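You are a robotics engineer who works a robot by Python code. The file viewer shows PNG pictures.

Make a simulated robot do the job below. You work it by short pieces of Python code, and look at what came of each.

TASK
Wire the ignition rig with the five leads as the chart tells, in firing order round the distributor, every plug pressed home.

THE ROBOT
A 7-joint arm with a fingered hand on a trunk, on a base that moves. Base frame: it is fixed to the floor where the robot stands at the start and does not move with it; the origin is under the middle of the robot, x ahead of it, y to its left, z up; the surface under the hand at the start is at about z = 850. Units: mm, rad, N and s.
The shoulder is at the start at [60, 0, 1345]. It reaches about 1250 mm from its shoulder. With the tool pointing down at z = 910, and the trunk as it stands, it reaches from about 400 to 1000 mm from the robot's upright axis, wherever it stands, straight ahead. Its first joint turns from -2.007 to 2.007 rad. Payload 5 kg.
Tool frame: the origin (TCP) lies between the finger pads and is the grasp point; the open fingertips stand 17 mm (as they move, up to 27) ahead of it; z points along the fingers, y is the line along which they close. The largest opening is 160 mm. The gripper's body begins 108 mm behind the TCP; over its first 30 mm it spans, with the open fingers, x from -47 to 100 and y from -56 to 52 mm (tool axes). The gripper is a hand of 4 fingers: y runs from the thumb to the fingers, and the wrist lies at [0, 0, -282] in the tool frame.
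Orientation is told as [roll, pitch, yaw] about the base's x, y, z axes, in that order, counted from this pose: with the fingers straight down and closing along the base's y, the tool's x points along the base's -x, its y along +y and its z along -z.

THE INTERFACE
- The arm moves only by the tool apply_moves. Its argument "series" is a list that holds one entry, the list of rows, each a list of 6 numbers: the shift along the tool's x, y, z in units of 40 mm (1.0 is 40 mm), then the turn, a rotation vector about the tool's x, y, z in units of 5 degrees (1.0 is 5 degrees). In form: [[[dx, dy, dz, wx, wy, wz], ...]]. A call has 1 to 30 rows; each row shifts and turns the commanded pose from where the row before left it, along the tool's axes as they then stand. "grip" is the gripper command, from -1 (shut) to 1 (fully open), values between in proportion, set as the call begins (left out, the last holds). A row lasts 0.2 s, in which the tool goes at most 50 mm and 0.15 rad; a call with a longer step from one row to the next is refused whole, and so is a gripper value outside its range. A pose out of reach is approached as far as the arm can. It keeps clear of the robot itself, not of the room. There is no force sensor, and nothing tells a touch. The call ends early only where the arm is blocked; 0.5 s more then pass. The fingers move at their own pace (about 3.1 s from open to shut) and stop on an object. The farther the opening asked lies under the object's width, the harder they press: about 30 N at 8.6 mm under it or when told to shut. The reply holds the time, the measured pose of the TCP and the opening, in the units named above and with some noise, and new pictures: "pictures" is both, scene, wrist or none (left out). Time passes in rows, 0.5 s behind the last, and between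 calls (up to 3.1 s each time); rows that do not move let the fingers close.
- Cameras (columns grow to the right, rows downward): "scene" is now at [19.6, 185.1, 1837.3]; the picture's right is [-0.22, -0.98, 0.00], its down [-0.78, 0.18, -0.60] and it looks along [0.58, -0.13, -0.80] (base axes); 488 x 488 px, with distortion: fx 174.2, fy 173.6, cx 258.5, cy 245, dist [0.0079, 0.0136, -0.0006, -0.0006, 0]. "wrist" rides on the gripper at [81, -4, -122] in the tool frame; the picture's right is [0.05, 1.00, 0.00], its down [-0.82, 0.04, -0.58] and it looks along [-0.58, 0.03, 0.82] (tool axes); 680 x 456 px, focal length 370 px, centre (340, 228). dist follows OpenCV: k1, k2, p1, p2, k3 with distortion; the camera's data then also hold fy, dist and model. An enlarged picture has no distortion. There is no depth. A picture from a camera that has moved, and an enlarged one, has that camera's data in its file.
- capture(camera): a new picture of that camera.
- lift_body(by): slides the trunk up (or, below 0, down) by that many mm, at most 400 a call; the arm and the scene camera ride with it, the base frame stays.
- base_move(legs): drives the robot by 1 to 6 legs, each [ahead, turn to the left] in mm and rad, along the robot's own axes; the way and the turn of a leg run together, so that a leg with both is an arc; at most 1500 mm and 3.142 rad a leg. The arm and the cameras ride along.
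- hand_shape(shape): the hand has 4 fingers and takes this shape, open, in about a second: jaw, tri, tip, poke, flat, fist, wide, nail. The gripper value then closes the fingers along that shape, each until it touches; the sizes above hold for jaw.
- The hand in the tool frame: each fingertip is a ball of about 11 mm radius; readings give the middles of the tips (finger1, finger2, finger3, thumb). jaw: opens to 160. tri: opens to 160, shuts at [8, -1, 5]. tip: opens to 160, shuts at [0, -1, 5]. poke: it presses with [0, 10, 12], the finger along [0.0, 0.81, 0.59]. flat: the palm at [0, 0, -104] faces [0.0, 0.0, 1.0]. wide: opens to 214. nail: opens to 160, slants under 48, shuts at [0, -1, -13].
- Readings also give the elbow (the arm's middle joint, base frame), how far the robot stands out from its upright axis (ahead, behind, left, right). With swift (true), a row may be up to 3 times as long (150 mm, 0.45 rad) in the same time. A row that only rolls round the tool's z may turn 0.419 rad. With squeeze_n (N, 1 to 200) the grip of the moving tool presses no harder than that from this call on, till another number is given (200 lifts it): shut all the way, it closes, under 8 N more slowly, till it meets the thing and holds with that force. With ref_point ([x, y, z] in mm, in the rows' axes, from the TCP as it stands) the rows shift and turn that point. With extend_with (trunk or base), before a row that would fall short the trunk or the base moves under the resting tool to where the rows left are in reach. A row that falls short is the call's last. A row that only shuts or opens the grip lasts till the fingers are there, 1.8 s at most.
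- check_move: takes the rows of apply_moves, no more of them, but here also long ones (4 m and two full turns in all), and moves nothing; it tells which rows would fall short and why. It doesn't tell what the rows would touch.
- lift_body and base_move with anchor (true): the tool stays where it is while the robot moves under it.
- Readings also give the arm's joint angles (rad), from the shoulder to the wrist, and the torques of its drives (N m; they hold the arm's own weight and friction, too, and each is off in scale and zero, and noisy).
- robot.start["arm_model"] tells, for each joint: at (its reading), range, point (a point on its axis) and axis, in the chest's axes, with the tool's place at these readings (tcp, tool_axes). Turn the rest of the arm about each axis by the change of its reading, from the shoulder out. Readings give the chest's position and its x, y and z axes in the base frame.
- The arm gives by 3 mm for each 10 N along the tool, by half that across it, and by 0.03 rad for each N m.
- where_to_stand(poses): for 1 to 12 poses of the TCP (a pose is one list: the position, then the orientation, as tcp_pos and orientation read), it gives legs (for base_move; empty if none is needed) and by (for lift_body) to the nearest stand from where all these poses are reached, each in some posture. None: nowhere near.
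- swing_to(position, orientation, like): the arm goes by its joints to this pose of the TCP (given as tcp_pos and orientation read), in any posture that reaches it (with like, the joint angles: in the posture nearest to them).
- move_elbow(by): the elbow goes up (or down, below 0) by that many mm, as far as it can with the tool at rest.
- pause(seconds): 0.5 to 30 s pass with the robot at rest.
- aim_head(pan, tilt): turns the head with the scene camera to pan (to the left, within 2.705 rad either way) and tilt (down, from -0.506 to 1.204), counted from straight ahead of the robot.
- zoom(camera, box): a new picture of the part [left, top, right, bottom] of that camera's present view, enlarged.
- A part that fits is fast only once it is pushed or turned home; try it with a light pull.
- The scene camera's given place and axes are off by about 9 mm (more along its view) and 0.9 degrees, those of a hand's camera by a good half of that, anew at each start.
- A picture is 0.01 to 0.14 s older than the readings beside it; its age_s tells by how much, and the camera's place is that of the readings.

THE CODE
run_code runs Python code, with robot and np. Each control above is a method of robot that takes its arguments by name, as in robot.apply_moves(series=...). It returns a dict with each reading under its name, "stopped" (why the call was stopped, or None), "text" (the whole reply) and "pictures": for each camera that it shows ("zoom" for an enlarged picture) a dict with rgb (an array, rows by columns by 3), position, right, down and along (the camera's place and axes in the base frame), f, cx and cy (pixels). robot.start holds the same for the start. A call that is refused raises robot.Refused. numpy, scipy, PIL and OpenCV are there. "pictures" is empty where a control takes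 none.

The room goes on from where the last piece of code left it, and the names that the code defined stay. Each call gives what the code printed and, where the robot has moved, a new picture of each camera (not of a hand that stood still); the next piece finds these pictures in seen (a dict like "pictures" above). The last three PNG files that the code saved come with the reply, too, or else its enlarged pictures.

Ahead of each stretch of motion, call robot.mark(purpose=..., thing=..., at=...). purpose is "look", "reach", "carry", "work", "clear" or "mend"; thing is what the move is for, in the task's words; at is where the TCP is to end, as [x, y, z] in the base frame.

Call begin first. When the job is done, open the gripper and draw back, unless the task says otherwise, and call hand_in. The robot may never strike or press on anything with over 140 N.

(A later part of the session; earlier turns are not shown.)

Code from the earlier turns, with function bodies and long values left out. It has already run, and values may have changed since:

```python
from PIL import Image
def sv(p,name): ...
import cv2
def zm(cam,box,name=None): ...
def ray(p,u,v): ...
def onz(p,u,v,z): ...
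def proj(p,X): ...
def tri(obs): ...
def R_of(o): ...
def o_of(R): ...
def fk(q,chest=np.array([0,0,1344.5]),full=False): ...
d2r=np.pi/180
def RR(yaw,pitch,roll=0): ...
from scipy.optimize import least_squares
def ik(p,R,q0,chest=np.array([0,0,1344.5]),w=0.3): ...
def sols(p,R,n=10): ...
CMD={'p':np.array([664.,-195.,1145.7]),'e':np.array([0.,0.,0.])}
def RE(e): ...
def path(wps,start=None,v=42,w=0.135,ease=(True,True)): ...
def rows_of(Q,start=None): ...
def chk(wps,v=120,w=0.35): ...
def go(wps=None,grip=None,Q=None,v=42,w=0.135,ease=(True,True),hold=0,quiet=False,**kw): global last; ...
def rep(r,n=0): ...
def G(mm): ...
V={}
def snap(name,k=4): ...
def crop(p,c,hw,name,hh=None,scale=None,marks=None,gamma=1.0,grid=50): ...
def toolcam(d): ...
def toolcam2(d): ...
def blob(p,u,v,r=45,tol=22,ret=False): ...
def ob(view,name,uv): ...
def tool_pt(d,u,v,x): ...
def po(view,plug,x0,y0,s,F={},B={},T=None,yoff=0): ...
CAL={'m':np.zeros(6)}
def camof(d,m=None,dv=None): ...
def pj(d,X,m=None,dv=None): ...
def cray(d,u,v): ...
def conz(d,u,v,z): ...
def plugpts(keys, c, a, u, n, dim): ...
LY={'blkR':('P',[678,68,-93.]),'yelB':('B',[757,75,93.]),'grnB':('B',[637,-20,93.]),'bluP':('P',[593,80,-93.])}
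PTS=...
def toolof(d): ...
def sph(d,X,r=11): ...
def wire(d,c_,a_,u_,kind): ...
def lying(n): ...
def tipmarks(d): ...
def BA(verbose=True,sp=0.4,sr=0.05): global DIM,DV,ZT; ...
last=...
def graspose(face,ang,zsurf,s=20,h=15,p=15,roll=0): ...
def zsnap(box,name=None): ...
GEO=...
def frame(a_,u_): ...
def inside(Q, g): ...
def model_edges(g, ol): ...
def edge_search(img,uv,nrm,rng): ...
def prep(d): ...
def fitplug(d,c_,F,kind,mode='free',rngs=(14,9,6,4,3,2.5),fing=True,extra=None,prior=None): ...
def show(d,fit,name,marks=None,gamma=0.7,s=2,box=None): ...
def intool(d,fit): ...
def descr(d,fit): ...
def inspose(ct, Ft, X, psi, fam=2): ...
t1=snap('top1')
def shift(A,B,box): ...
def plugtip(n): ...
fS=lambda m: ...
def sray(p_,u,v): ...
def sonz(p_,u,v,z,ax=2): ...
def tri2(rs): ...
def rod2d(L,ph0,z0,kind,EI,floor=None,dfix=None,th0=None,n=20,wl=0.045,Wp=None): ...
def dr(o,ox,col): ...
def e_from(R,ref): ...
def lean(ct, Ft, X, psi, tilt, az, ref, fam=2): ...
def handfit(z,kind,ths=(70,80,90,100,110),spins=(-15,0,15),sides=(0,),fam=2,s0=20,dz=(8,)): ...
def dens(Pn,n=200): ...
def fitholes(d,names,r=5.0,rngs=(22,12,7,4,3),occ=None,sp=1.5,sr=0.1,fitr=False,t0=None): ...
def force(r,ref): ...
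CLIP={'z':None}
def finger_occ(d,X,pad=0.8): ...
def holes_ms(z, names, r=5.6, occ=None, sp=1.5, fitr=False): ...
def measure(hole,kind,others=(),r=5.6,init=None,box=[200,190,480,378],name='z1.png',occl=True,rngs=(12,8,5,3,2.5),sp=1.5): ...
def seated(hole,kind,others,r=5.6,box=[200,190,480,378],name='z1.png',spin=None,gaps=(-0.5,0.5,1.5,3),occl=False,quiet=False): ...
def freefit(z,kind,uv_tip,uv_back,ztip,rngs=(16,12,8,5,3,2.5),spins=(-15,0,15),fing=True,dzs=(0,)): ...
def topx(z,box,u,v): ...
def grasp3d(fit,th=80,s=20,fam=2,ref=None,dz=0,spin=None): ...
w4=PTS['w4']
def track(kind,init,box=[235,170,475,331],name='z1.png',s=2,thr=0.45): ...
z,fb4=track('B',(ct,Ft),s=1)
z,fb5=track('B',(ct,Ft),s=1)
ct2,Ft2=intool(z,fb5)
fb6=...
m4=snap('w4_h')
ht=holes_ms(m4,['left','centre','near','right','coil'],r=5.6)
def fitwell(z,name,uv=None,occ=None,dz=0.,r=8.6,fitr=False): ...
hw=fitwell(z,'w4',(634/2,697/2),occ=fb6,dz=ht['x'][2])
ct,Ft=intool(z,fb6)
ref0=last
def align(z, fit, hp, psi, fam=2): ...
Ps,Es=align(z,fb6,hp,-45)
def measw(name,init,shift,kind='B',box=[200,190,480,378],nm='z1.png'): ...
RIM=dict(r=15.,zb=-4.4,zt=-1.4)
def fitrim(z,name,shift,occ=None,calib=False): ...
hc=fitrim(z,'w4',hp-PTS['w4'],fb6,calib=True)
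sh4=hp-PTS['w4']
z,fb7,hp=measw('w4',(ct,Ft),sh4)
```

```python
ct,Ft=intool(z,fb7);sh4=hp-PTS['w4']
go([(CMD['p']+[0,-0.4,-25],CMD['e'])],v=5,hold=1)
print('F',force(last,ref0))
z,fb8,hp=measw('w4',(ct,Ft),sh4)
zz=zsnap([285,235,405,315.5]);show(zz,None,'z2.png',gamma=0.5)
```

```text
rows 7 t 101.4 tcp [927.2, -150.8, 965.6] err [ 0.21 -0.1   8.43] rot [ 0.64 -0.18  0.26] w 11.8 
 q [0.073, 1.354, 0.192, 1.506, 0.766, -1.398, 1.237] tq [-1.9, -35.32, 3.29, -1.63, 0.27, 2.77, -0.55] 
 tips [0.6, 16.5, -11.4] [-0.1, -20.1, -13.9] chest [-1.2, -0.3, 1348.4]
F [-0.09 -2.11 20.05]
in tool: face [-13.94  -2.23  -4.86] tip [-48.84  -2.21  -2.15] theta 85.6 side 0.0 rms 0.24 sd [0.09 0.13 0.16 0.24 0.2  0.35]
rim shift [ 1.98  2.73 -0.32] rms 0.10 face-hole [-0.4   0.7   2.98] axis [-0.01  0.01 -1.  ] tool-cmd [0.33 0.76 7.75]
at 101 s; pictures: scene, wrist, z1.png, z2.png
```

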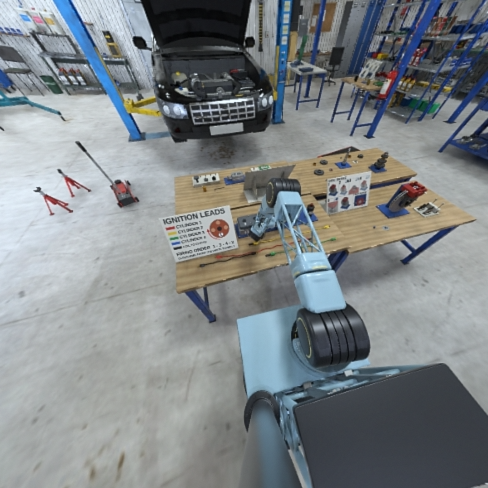

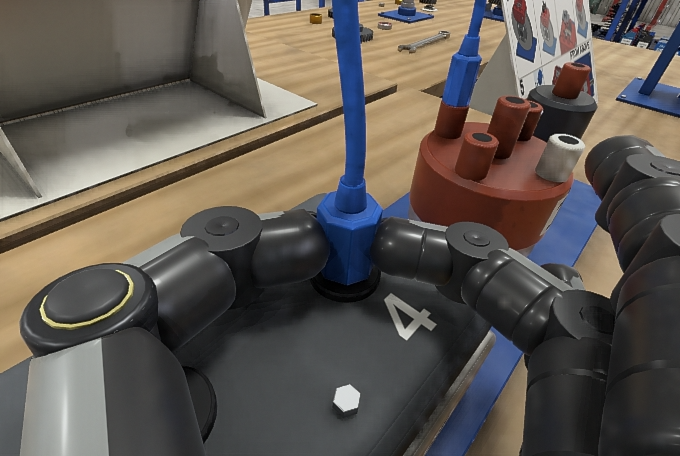

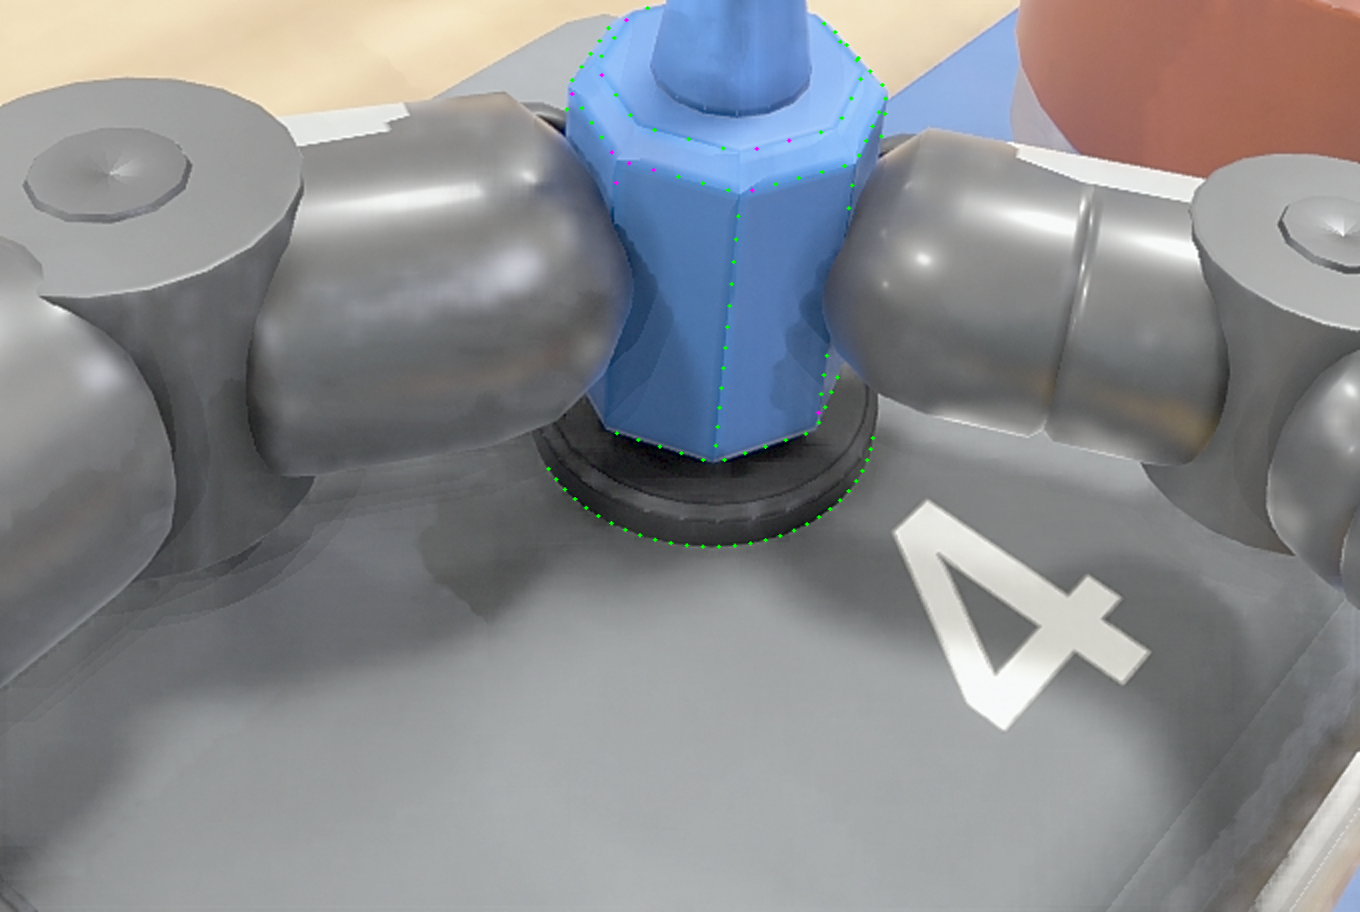

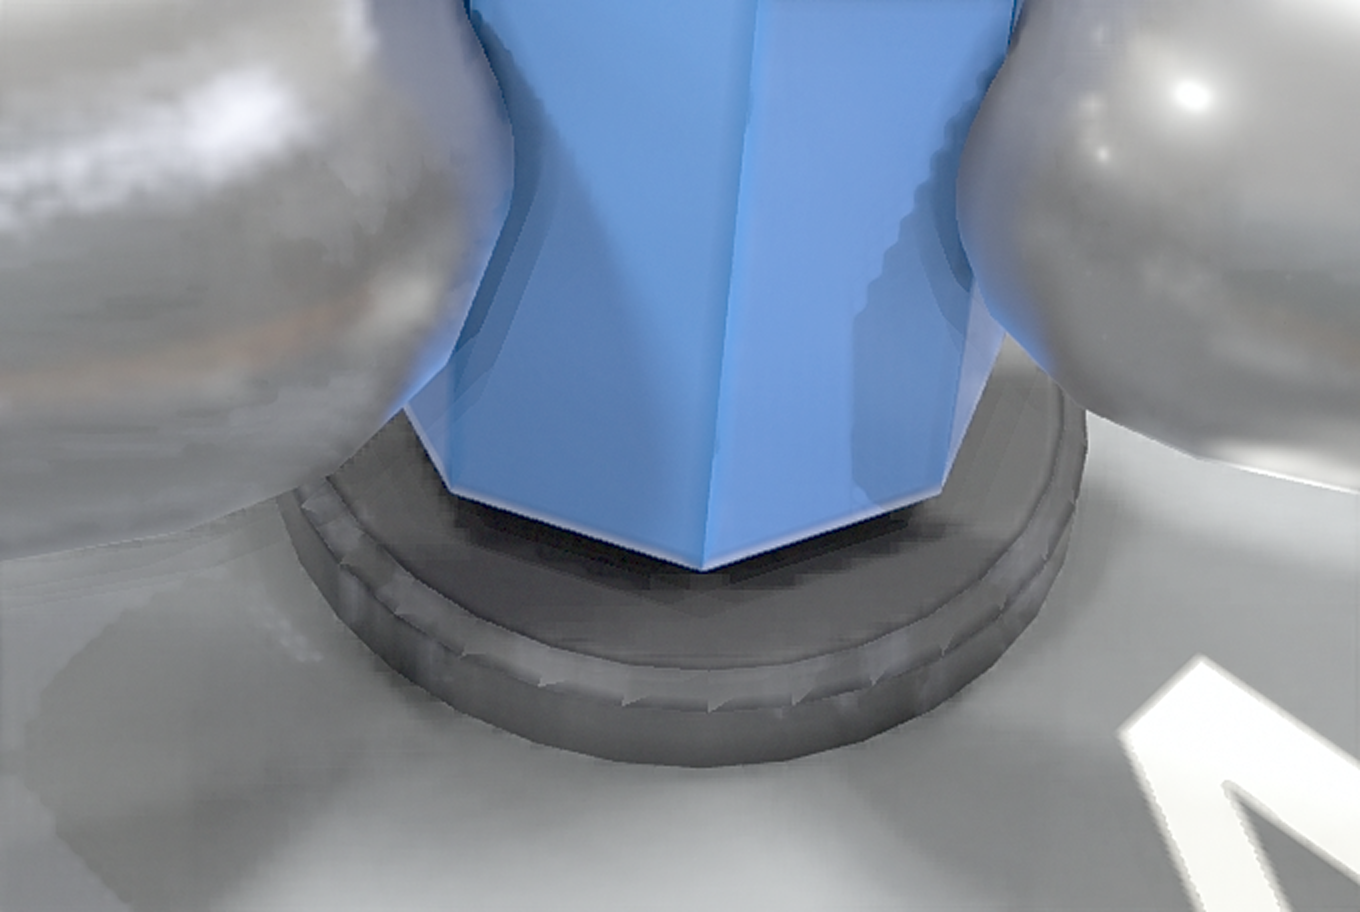

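```python
def regrip(z,fit,s_new=24,zaxis=-11.5,opening=28,dpitch=0):
    ct,Ft=intool(z,fit);p,R=toolof(z);P=CMD['p'].copy();E=CMD['e'].copy()
    load=(p-P)[2]-0.3
    X=fit['c']-fit['F'][:,2]*s_new            # point on the axis that is to lie between the pads
    E2=E+[0,dpitch,0];Pn=X-RE(E2)@np.array([0,-2.3,zaxis])+[0,0,-0.3]
    Pn[:2]+=-(p-P)[:2]
    up=P+[0,0,load]
    Q=[np.r_[P+[0,0,load*0.6],E],np.r_[up+[0,0,0.5],E]]+[np.r_[up+(Pn-up)*np.array([f*f,f*f,f]),E+(E2-E)*f] for f in (0.4,0.8,1)]
    go(Q=np.array(Q),grip=G(opening));return Pn
robot.mark(purpose='work',thing='blue lead, boot: deeper grip to press it home',at=(CMD['p']+[4,-4,17]).tolist())
Pn=regrip(z,fb8);ref1=last
p,R=toolof(zsnap([200,190,480,378]))
z,fb9,hp=measw('w4',(R.T@(fb8['c']-p)+[-1,0,0],R.T@fb8['F']),hp-PTS['w4'])
```

```text
rows 5 t 102.9 tcp [931.9, -152.8, 974.6] err [0.96 1.99 0.38] rot [ 0.03 -0.09  0.05] w 29.1 
 q [0.075, 1.34, 0.188, 1.513, 0.766, -1.398, 1.229] tq [0.03, -53.08, 2.01, -8.82, -0.65, -2.63, -0.31] 
 tips [0.1, 24.5, -11.9] [0.2, -27.0, -13.9] chest [0.5, -0.5, 1346.3]
in tool: face [-23.36  -1.65  -8.39] tip [-58.27  -2.03  -5.91] theta 85.9 side -0.6 rms 0.23 sd [0.08 0.1  0.16 0.2  0.19 0.27]
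rim shift [1.3  2.45 1.07] rms 0.09 face-hole [-0.06  0.24  1.88] axis [-0.01  0.01 -1.  ] tool-cmd [-0.39  1.7   0.12]
at 103 s; pictures: scene, wrist, z1.png
```

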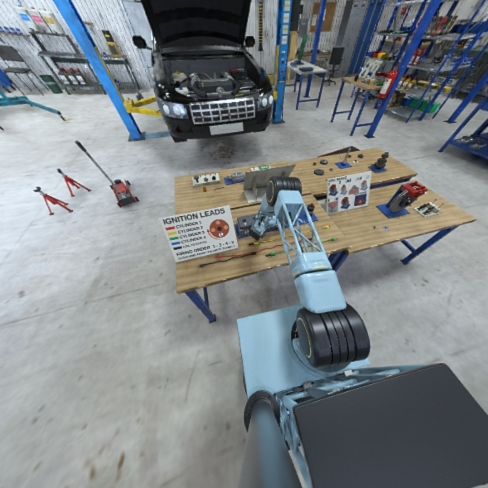

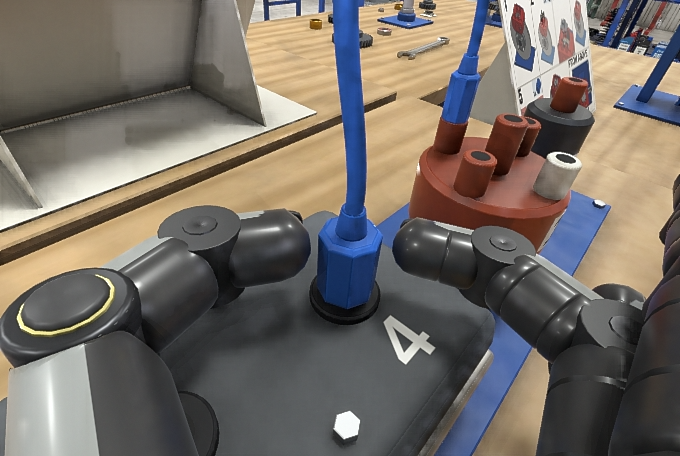

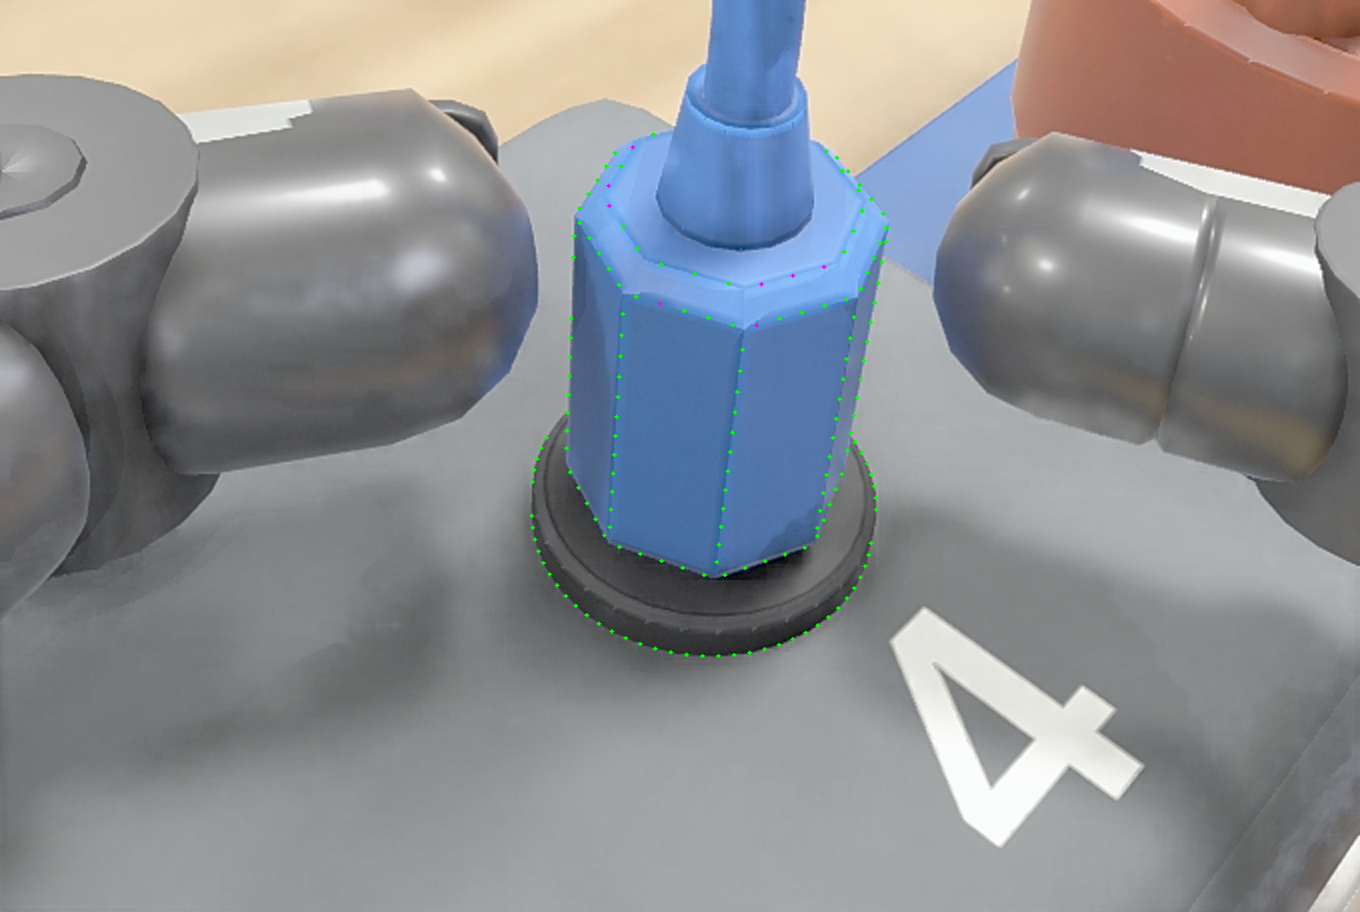

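```python
ct,Ft=intool(z,fb9);P=CMD['p'].copy()+RE(CMD['e'])[:,2]*1.0;E=CMD['e'].copy();sh4=hp-PTS['w4']
robot.mark(purpose='work',thing='blue lead, boot: press home',at=(P-[0,0,2]).tolist())
go(Q=np.array([np.r_[P+[0,0,dz],E] for dz in (0,0,0,-2.5,-6,-9.5,-12,-13,-13)]),grip=-1,squeeze_n=200)
print('F',force(last,ref1))
z,fb10,hp=measw('w4',(ct,Ft),sh4)
zz=zsnap([285,250,405,330.5]);show(zz,None,'z2.png',gamma=0.5)
```

```text
rows 9 t 105.1 tcp [931.8, -154.1, 970.2] err [0.15 1.4  9.07] rot [ 0.12 -0.4   0.1 ] w 16.1 
 q [0.077, 1.353, 0.188, 1.501, 0.761, -1.398, 1.232] tq [1.83, -33.49, 2.86, -1.31, 0.87, 4.54, -0.38] 
 tips [0.1, 16.5, -12.9] [-0.5, -21.8, -14.9] chest [-1.5, 0.4, 1347.8]
F [-6.35  2.81 26.36]
in tool: face [-19.62  -1.81 -16.  ] tip [-54.62  -1.34 -16.09] theta 90.1 side 0.8 rms 1.05 sd [0.15 0.2  0.28 0.33 0.28 0.43]
rim shift [-0.11  2.35 -0.4 ] rms 0.10 face-hole [-4.62  4.38  3.1 ] axis [-0.07  0.05 -1.  ] tool-cmd [-2.15  1.16  8.63]
at 105 s; pictures: scene, wrist, z1.png, z2.png
```

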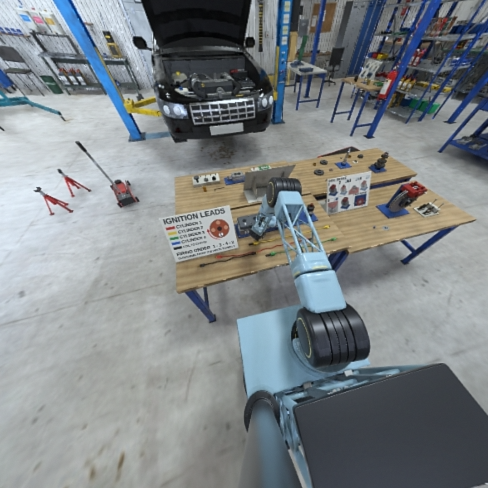

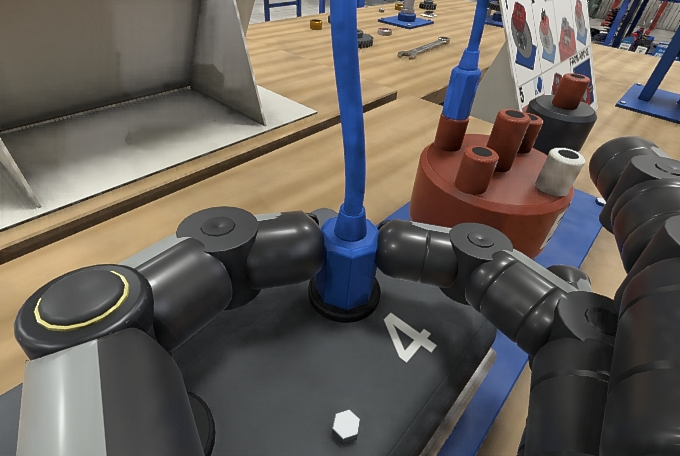

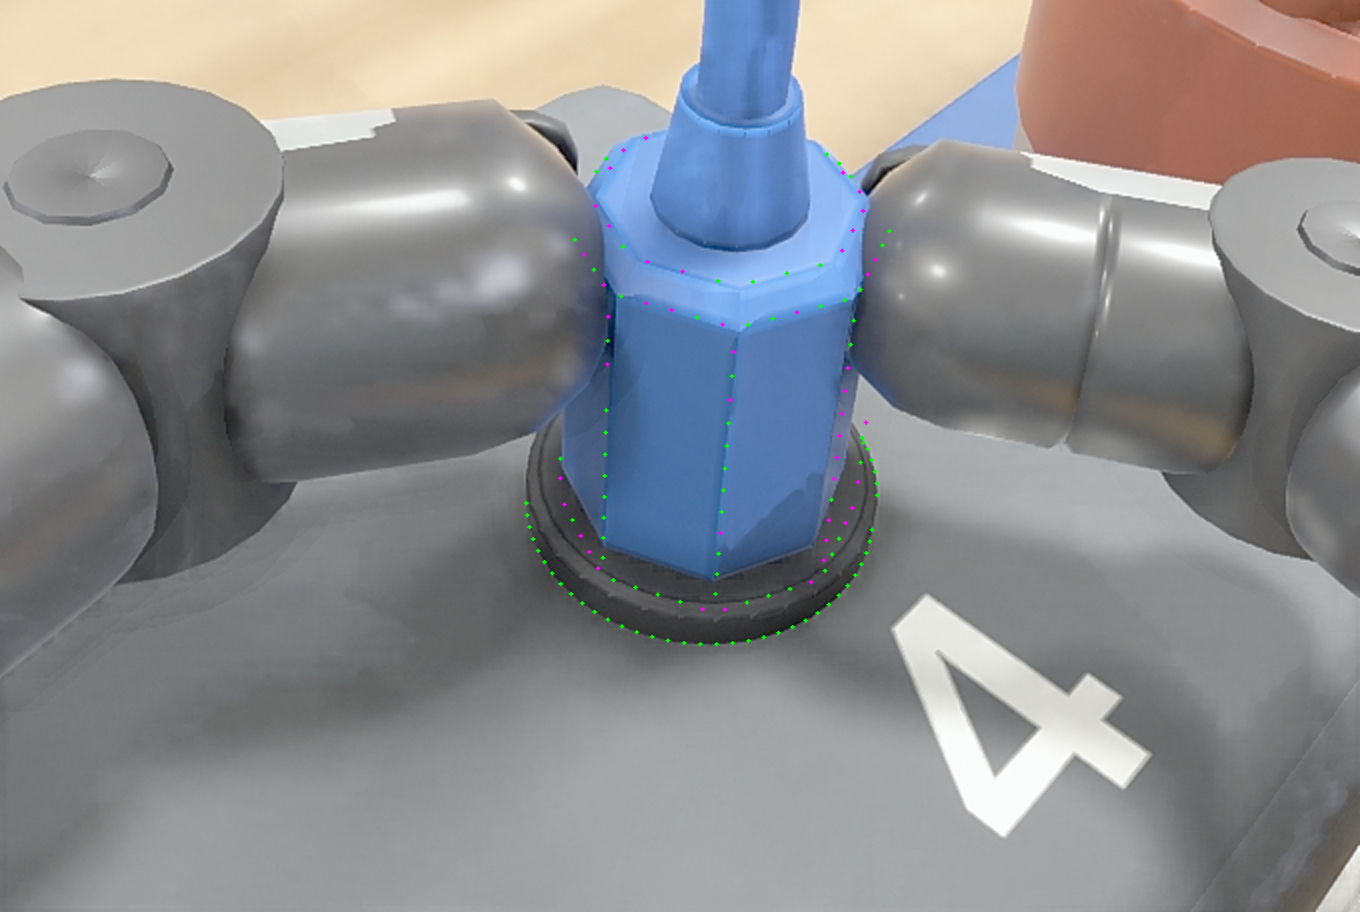

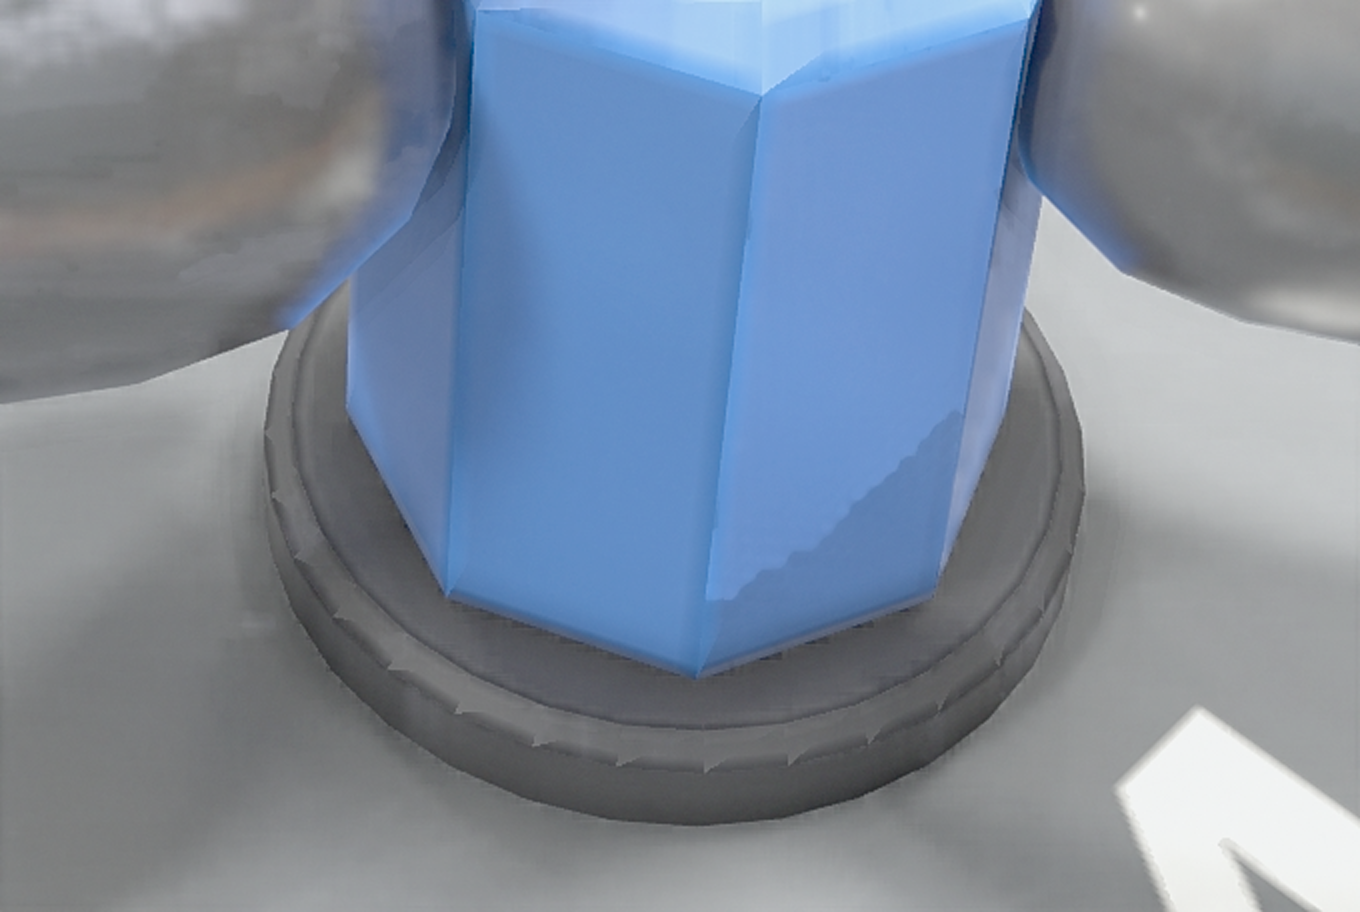

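```python
def gapfit(z,hp,kind,F0,gaps=(-0.5,0.7,2,3.5)):
    best=None;CLIP['z']=hp[2]-1.2
    try:
        for g_ in gaps:
            f1=fitplug(z,hp+[0,0,g_],frame(np.array([0,0,-1.]),F0[:,0]),kind,rngs=(5,4,3,2.5),prior=lambda cc,FF:np.r_[(cc-hp)[:2]*8,FF[:2,2]*40])
            s_=float((f1['w']*(np.abs(f1['r'])<1.0)).sum())
            if best is None or s_>best[0]:best=(s_,f1)
    finally: CLIP['z']=None
    return best[1]
def wellgap(name,F0,shift,nm='z1.png'):
    z=zsnap([230,190,470,351]);h=fitrim(z,name,shift,dict(c=PTS[name]+shift,F=frame(np.array([0,0,-1.]),F0[:,0]),kind='B'));f1=gapfit(z,h['pos'],'B',F0);descr(z,f1)
    print('GAP face-hole',f1['c']-h['pos'],'axis',np.round(f1['F'][:,2],3),'tool-cmd',toolof(z)[0]-CMD['p']);show(z,[f1,h],nm,gamma=0.55,s=1);return z,f1,h['pos']
z,f1,hp=wellgap('w4',fb9['F'],hp-PTS['w4'])
P=CMD['p'].copy()
robot.mark(purpose='work',thing='blue lead, boot: light pull to check',at=(P+[0,0,9]).tolist())
go(Q=np.array([np.r_[P+[0,0,dz],E] for dz in (4,8,11.5)]))
print('F',force(last,ref1))
z,f1,hp=wellgap('w4',fb9['F'],hp-PTS['w4'],'z2.png')
zz=zsnap([285,250,405,330.5]);show(zz,None,'z3.png',gamma=0.5)
```

```text
in tool: face [-22.59  -1.94  -9.47] tip [-57.49  -2.06  -6.89] theta 85.8 side -0.2 rms 0.34 sd [0.09 0.11 0.19 0.21 0.21 0.29]
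GAP face-hole [-0.07  0.07 -0.37] axis [-0.01  0.01 -1.  ] tool-cmd [-2.15  1.16  8.63]
rows 3 t 105.9 tcp [930.9, -154.2, 971.6] err [-0.75  1.3  -1.03] rot [ 0.13 -0.03  0.39] w 16.2 
 q [0.077, 1.344, 0.188, 1.51, 0.764, -1.395, 1.229] tq [0.88, -55.36, 0.87, -10.99, -0.64, -2.94, -0.38] 
 tips [0.1, 16.5, -12.9] [-0.5, -21.8, -14.9] chest [0.3, 0.1, 1347.9]
F [-2.81  2.12 -1.22]
in tool: face [-23.06  -2.06  -9.24] tip [-57.95  -2.39  -6.49] theta 85.5 side -0.5 rms 0.37 sd [0.1  0.13 0.23 0.25 0.22 0.28]
GAP face-hole [-0.09  0.09 -0.33] axis [-0.01  0.01 -1.  ] tool-cmd [-0.68  1.26 -1.52]
at 106 s; pictures: scene, wrist, z1.png, z2.png, z3.png
```

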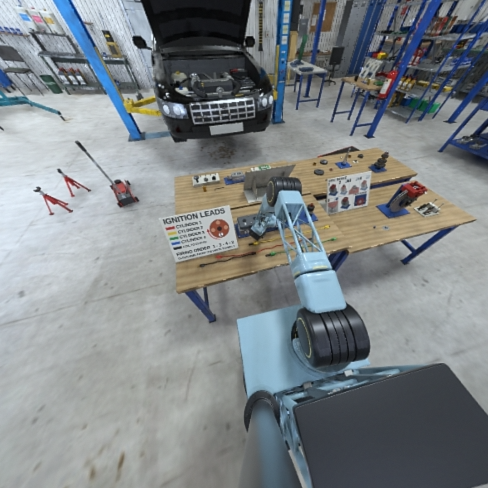

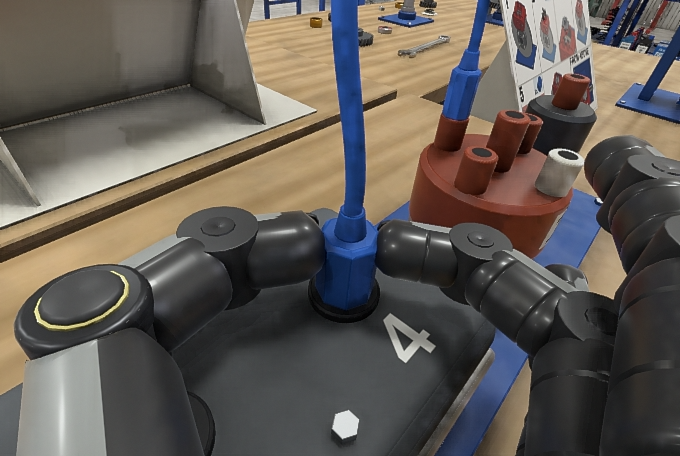

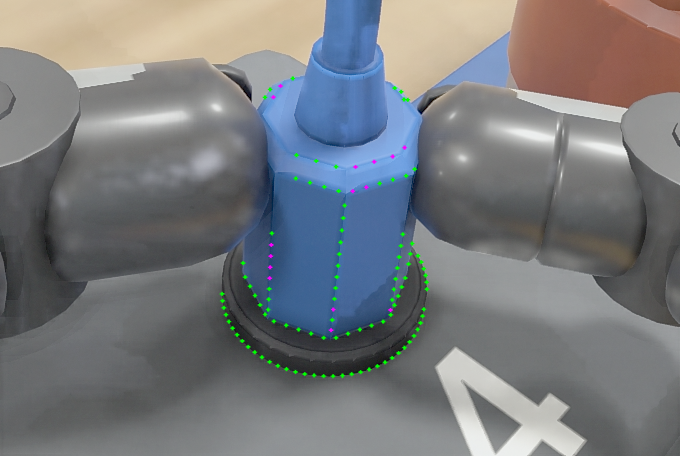

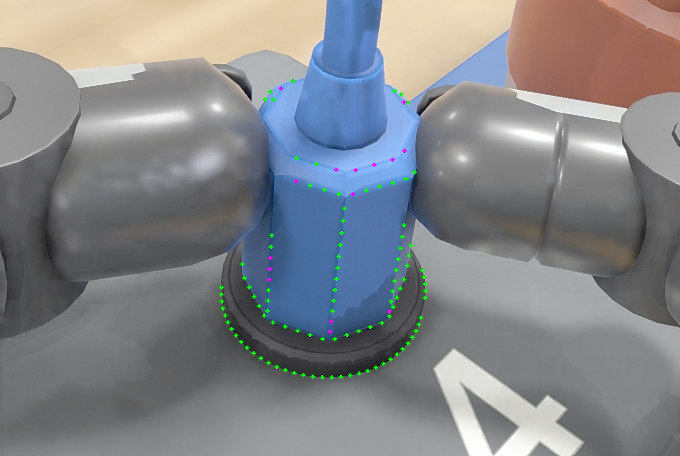

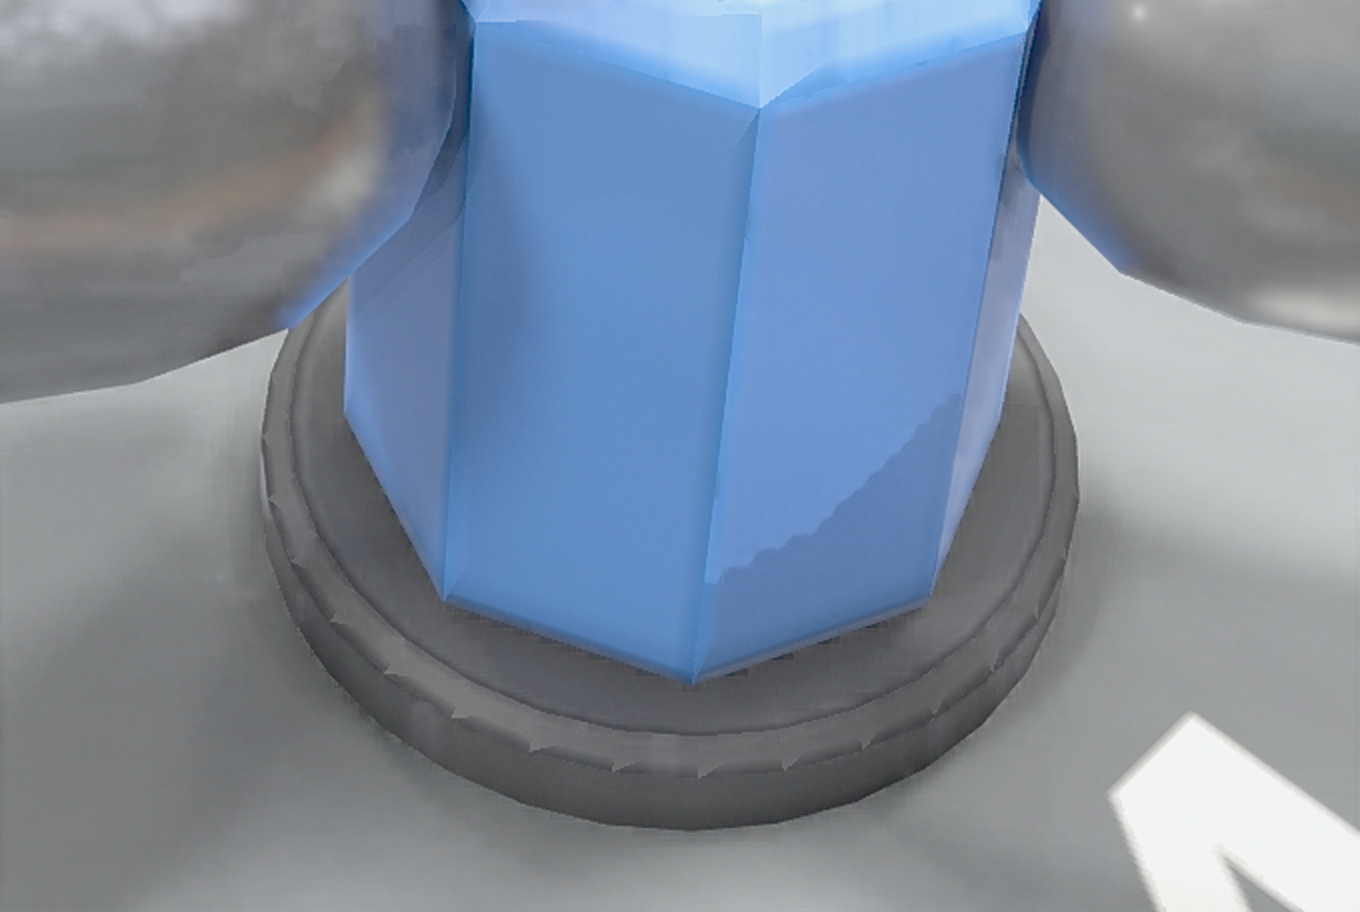

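```python
go(Q=np.array([np.r_[CMD['p']+[0,0,2.5],E]]))
print('F',force(last,ref1))
z,f1,hp=wellgap('w4',fb9['F'],hp-PTS['w4'],'z2.png')
def topmap(d,x0,x1,y0,y1,zp,res=0.5):
    xs=np.arange(x1,x0,-res);ys=np.arange(y1,y0,-res);Y,X=np.meshgrid(ys,xs)
    uv=pj(d,np.c_[X.ravel(),Y.ravel(),np.full(X.size,zp)],m=(CAL['s'] if d['f']<1 or d.get('scene') else None)).astype(np.float32)-0.5
    im=cv2.remap(d['rgb'],uv[:,0].reshape(X.shape),uv[:,1].reshape(X.shape),cv2.INTER_LINEAR).copy()
    st=20 if (y1-y0)<300 else 50
    for x in range(int(x0//st+1)*st,int(x1),st): cv2.line(im,(0,int((x1-x)/res)),(12,int((x1-x)/res)),(0,255,255),1);cv2.putText(im,str(x),(14,int((x1-x)/res)+4),0,0.4,(0,255,255),1)
    for y in range(int(y0//st+1)*st,int(y1),st): cv2.line(im,(int((y1-y)/res),0),(int((y1-y)/res),12),(0,255,255),1);cv2.putText(im,str(y),(int((y1-y)/res)-12,26),0,0.4,(0,255,255),1)
    return im
Image.fromarray(topmap(t1,610,800,-40,200,854,0.25)).save('z1.png')
Image.fromarray(topmap(V['start'],600,880,-600,-200,856,0.4)).save('z3.png')
```

```text
rows 1 t 106.4 tcp [930.6, -154.2, 972.0] err [-1.05  1.3  -3.13] rot [0.12 0.13 0.28] w 16.0 
 q [0.075, 1.342, 0.187, 1.515, 0.764, -1.396, 1.229] tq [1.33, -62.14, 0.66, -14.12, -1.02, -6.05, -0.23] 
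 tips [0.1, 16.5, -12.9] [-0.5, -21.8, -14.9] chest [1.1, -0.0, 1347.9]
F [  0.18   1.88 -11.88]
in tool: face [-23.42  -2.12  -9.12] tip [-58.31  -2.51  -6.38] theta 85.5 side -0.6 rms 0.33 sd [0.09 0.11 0.19 0.24 0.22 0.29]
GAP face-hole [-0.07  0.07 -0.36] axis [-0.01  0.01 -1.  ] tool-cmd [-0.97  1.3  -3.63]
at 106 s; pictures: scene, wrist, z2.png, z1.png, z3.png
```

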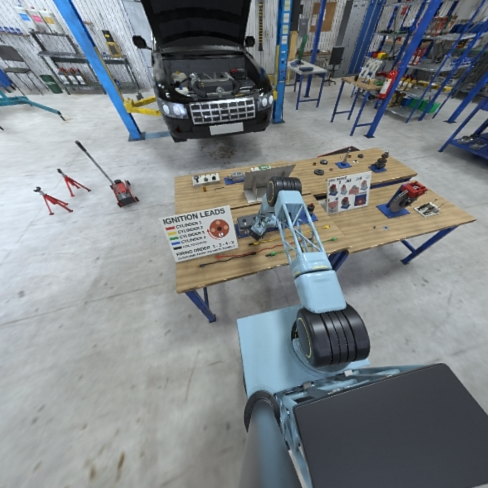

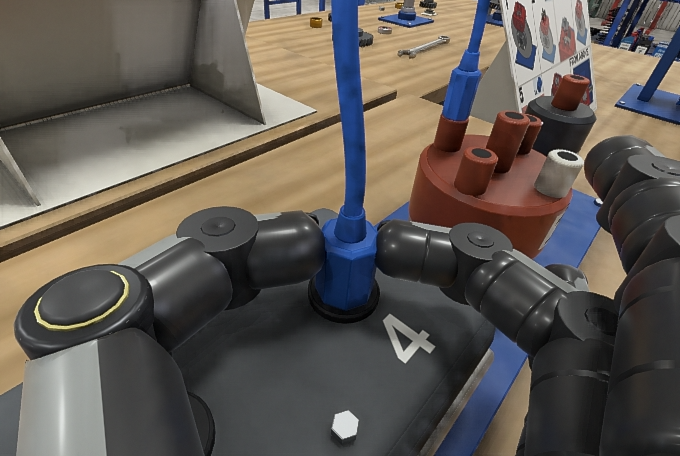

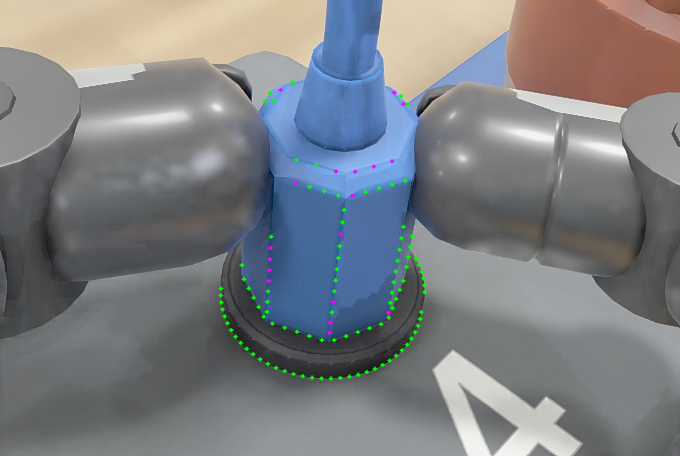

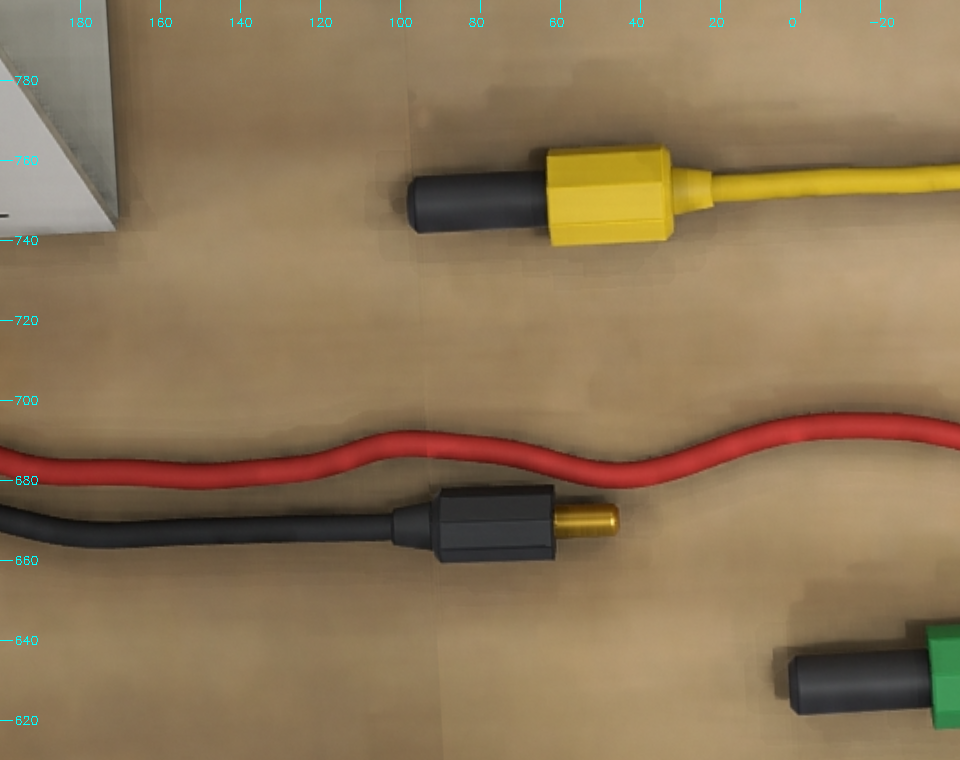

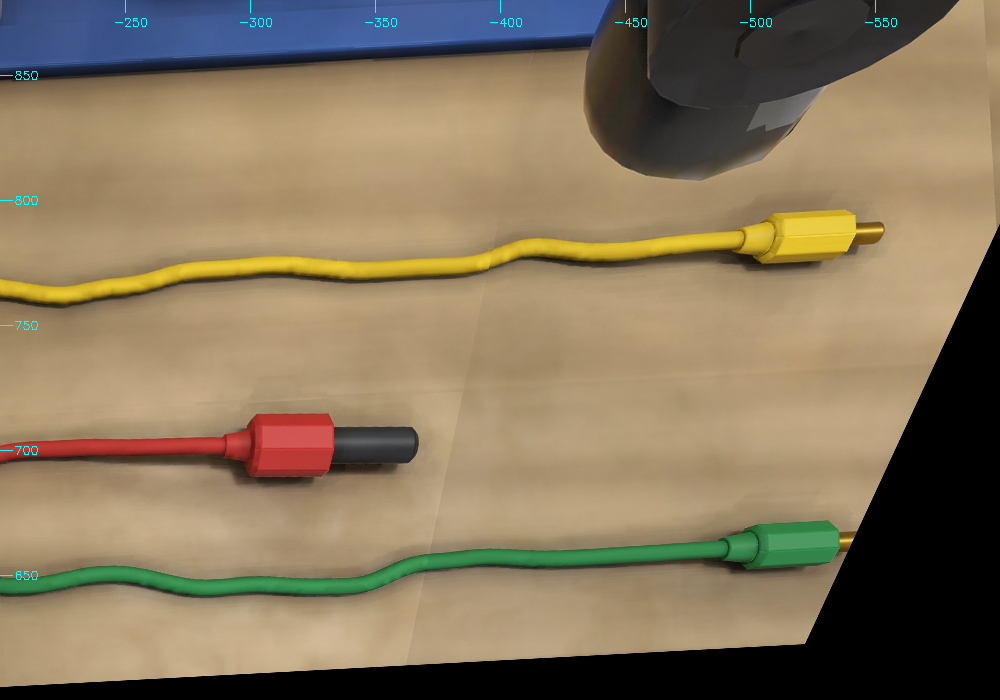

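```python
for tl in (90,60,45,30,15,0):
    o=rod2d(290,(90-tl)*d2r,40*np.cos(tl*d2r),'P',135e3);print(tl,o['tip']+[40*np.sin(tl*d2r),0],round(o['ang']))
def tablegrasp(face,ang,kind,s=20,zaxis=-5.0,p=8,fam=2,roll=0,ref=None):
    a_=np.array([np.cos(ang*d2r),np.sin(ang*d2r),0]);e=np.array([ang,-p,roll],float) if fam==2 else np.array([ang+180,p,roll],float)
    if ref is not None:e[0]-=360*np.round((e[0]-ref)/360)
    X=np.array([face[0],face[1],ZT+DIM[kind][0]/2])-s*a_
    return X-RE(e)@np.array([0,-2.3,zaxis]),e
f_=LY['blkR'][1];gp,ge=tablegrasp(f_[:2],f_[2],'P',zaxis=-4);print(gp,ge)
P=CMD['p'].copy();E=CMD['e'].copy();Rz_=RE(E)[:,2]
Wr=[(P-Rz_*40+[0,0,25],E),((830,-70,1040),(-195,62,0)),((730,30,1010),(-135,22,0)),(gp+[0,6,65],ge)]
ct0=np.array([-20,-2.7,-2.]);Ft0=frame(np.array([-1,0,0.1]),np.array([0,0,-1.]));ref=ge.copy();Wc=[(gp+[0,0,40],ge)]
for X,psi,tl,az in (((672,50,1060),92,85,93),((690,-40,1180),75,58,95),((790,-260,1180),35,40,115),((890,-395,1100),12,18,135),(PTS['coil']+[0,0,36],10,0,135)):
    w_=lean(ct0,Ft0,X,psi,tl,az,ref);ref=w_[1];Wc.append(w_)
print(Wc)
Q=chk(Wr+[(gp,ge)]+Wc+[(Wc[-1][0]-[0,0,42],Wc[-1][1])],v=110,w=0.28)
```

```text
90 [ 161.67 -298.63] -84
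60 [ 185.81 -244.19] -82
45 [ 191.01 -215.98] -80
30 [ 191.93 -188.17] -79
15 [ 188.99 -161.4 ] -77
0 [ 182.74 -136.12] -75
[675.6   82.3  854.48] [-86.61  -8.     0.  ]
[(array([675.6 ,  82.3 , 894.48]), array([-86.61,  -8.  ,   0.  ])), (array([ 673.72,   70.09, 1057.8 ]), array([-87.09,  -0.71,   1.  ])), (array([ 692.3 ,  -21.53, 1188.05]), array([-95.92,  27.91,  16.86])), (array([ 789.26, -248.03, 1196.36]), array([-142.04,   76.  ,   39.27])), (array([ 890.  , -392.36, 1120.11]), array([-169.33,   94.32,   15.02])), (array([ 944.82, -439.65, 1030.2 ]), array([-170.  ,   84.29,    0.  ]))]
23 every row is in reach
fingertips at the last pose, as now bent (base frame): [[968.0, -532.0, 1018.0], [935.0, -458.0, 990.0], [962.0, -535.0, 958.0], [926.0, -420.0, 990.0]]
at 106 s; pictures: scene, wrist
```

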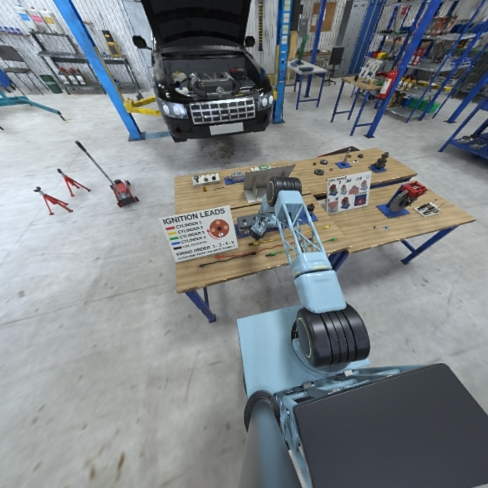

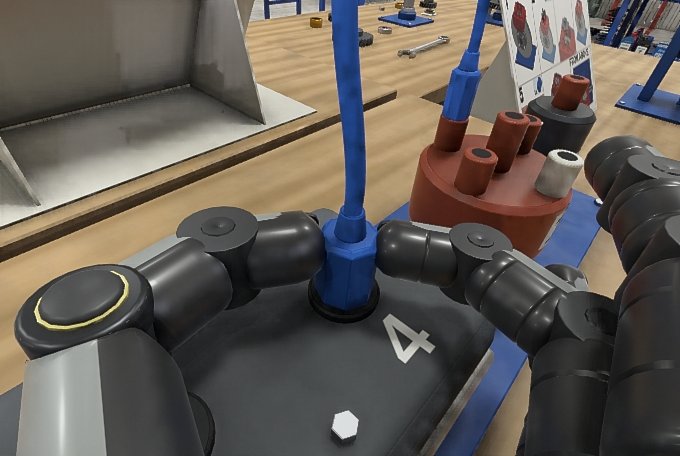

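```python
def release(back=40,rise=25,opening=29,unload=-3):
    P=CMD['p'].copy();E=CMD['e'].copy();Rz_=RE(E)[:,2]
    Qa=np.array([np.r_[P+[0,0,unload],E]])
    Qb=path([(P-Rz_*back*0.25+[0,0,unload+rise*0.3],E),(P-Rz_*back+[0,0,rise],E)],start={'p':Qa[-1][:3],'e':E},v=22,ease=(True,False))
    return np.vstack([Qa,Qb])
Qa=release()
robot.mark(purpose='clear',thing='blue lead, boot',at=Qa[-1][:3].tolist())
go(Q=Qa,grip=G(30),quiet=True)
robot.mark(purpose='reach',thing='black lead, plug for the coil',at=gp.tolist())
go(Wr[1:3]+[(gp+[0,4,48],ge)],ease=(False,True),grip=G(27))
box=[235,90,475,251];z=zsnap(box);c1,a1,u1,_=lying('blkR')
def lyingfit(z,c1,a1,kind,rng0=24):
    best=None;o,C=camof(z)
    for dx in (0,-3,3):
        for dy in (0,-3,3):
            try: f1=fitplug(z,c1+[dx,dy,0],frame(a1,np.array([0,0,1.])),kind,rngs=(14,9,6,4,3,2.5))
            except Exception: continue
            s_=float((f1['w']*(np.abs(f1['r'])<1.0)).sum())
            if best is None or s_>best[0]:best=(s_,f1)
    f1=best[1];a_=f1['F'][:,2];f1['az']=np.degrees(np.arctan2(a_[1],a_[0]));f1['el']=np.degrees(np.arcsin(a_[2]))
    print('face',f1['c'],'az %.1f el %.1f rms %.2f'%(f1['az'],f1['el'],f1['rms']),'sd',f1['sd'],'tool-cmd',toolof(z)[0]-CMD['p']);return f1
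fk_=lyingfit(z,c1,a1,'P');show(z,fk_,'z1.png')
s2=zm('scene',[235,165,335,265],'z2.png')
```

```text
rows 23 t 112.9 tcp [675.0, 85.4, 903.8] err [-0.6  -0.9   1.32] rot [ 0.2   0.13 -0.04] w 27.5 
 q [0.073, 0.995, 0.347, 1.848, -0.939, 0.538, 0.932] tq [-1.54, -46.39, 4.33, -8.16, -0.22, -0.02, -0.21] 
 tips [0.2, 23.9, -12.0] [-0.4, -26.1, -13.5] chest [0.4, -0.7, 1349.6]
face [671.48  62.92 859.03] az -88.2 el -0.6 rms 0.38 sd [0.04 0.36 0.4  0.35 0.54 0.08] tool-cmd [-0.61  0.38  0.72]
at 113 s; pictures: scene, wrist, z1.png, z2.png
```

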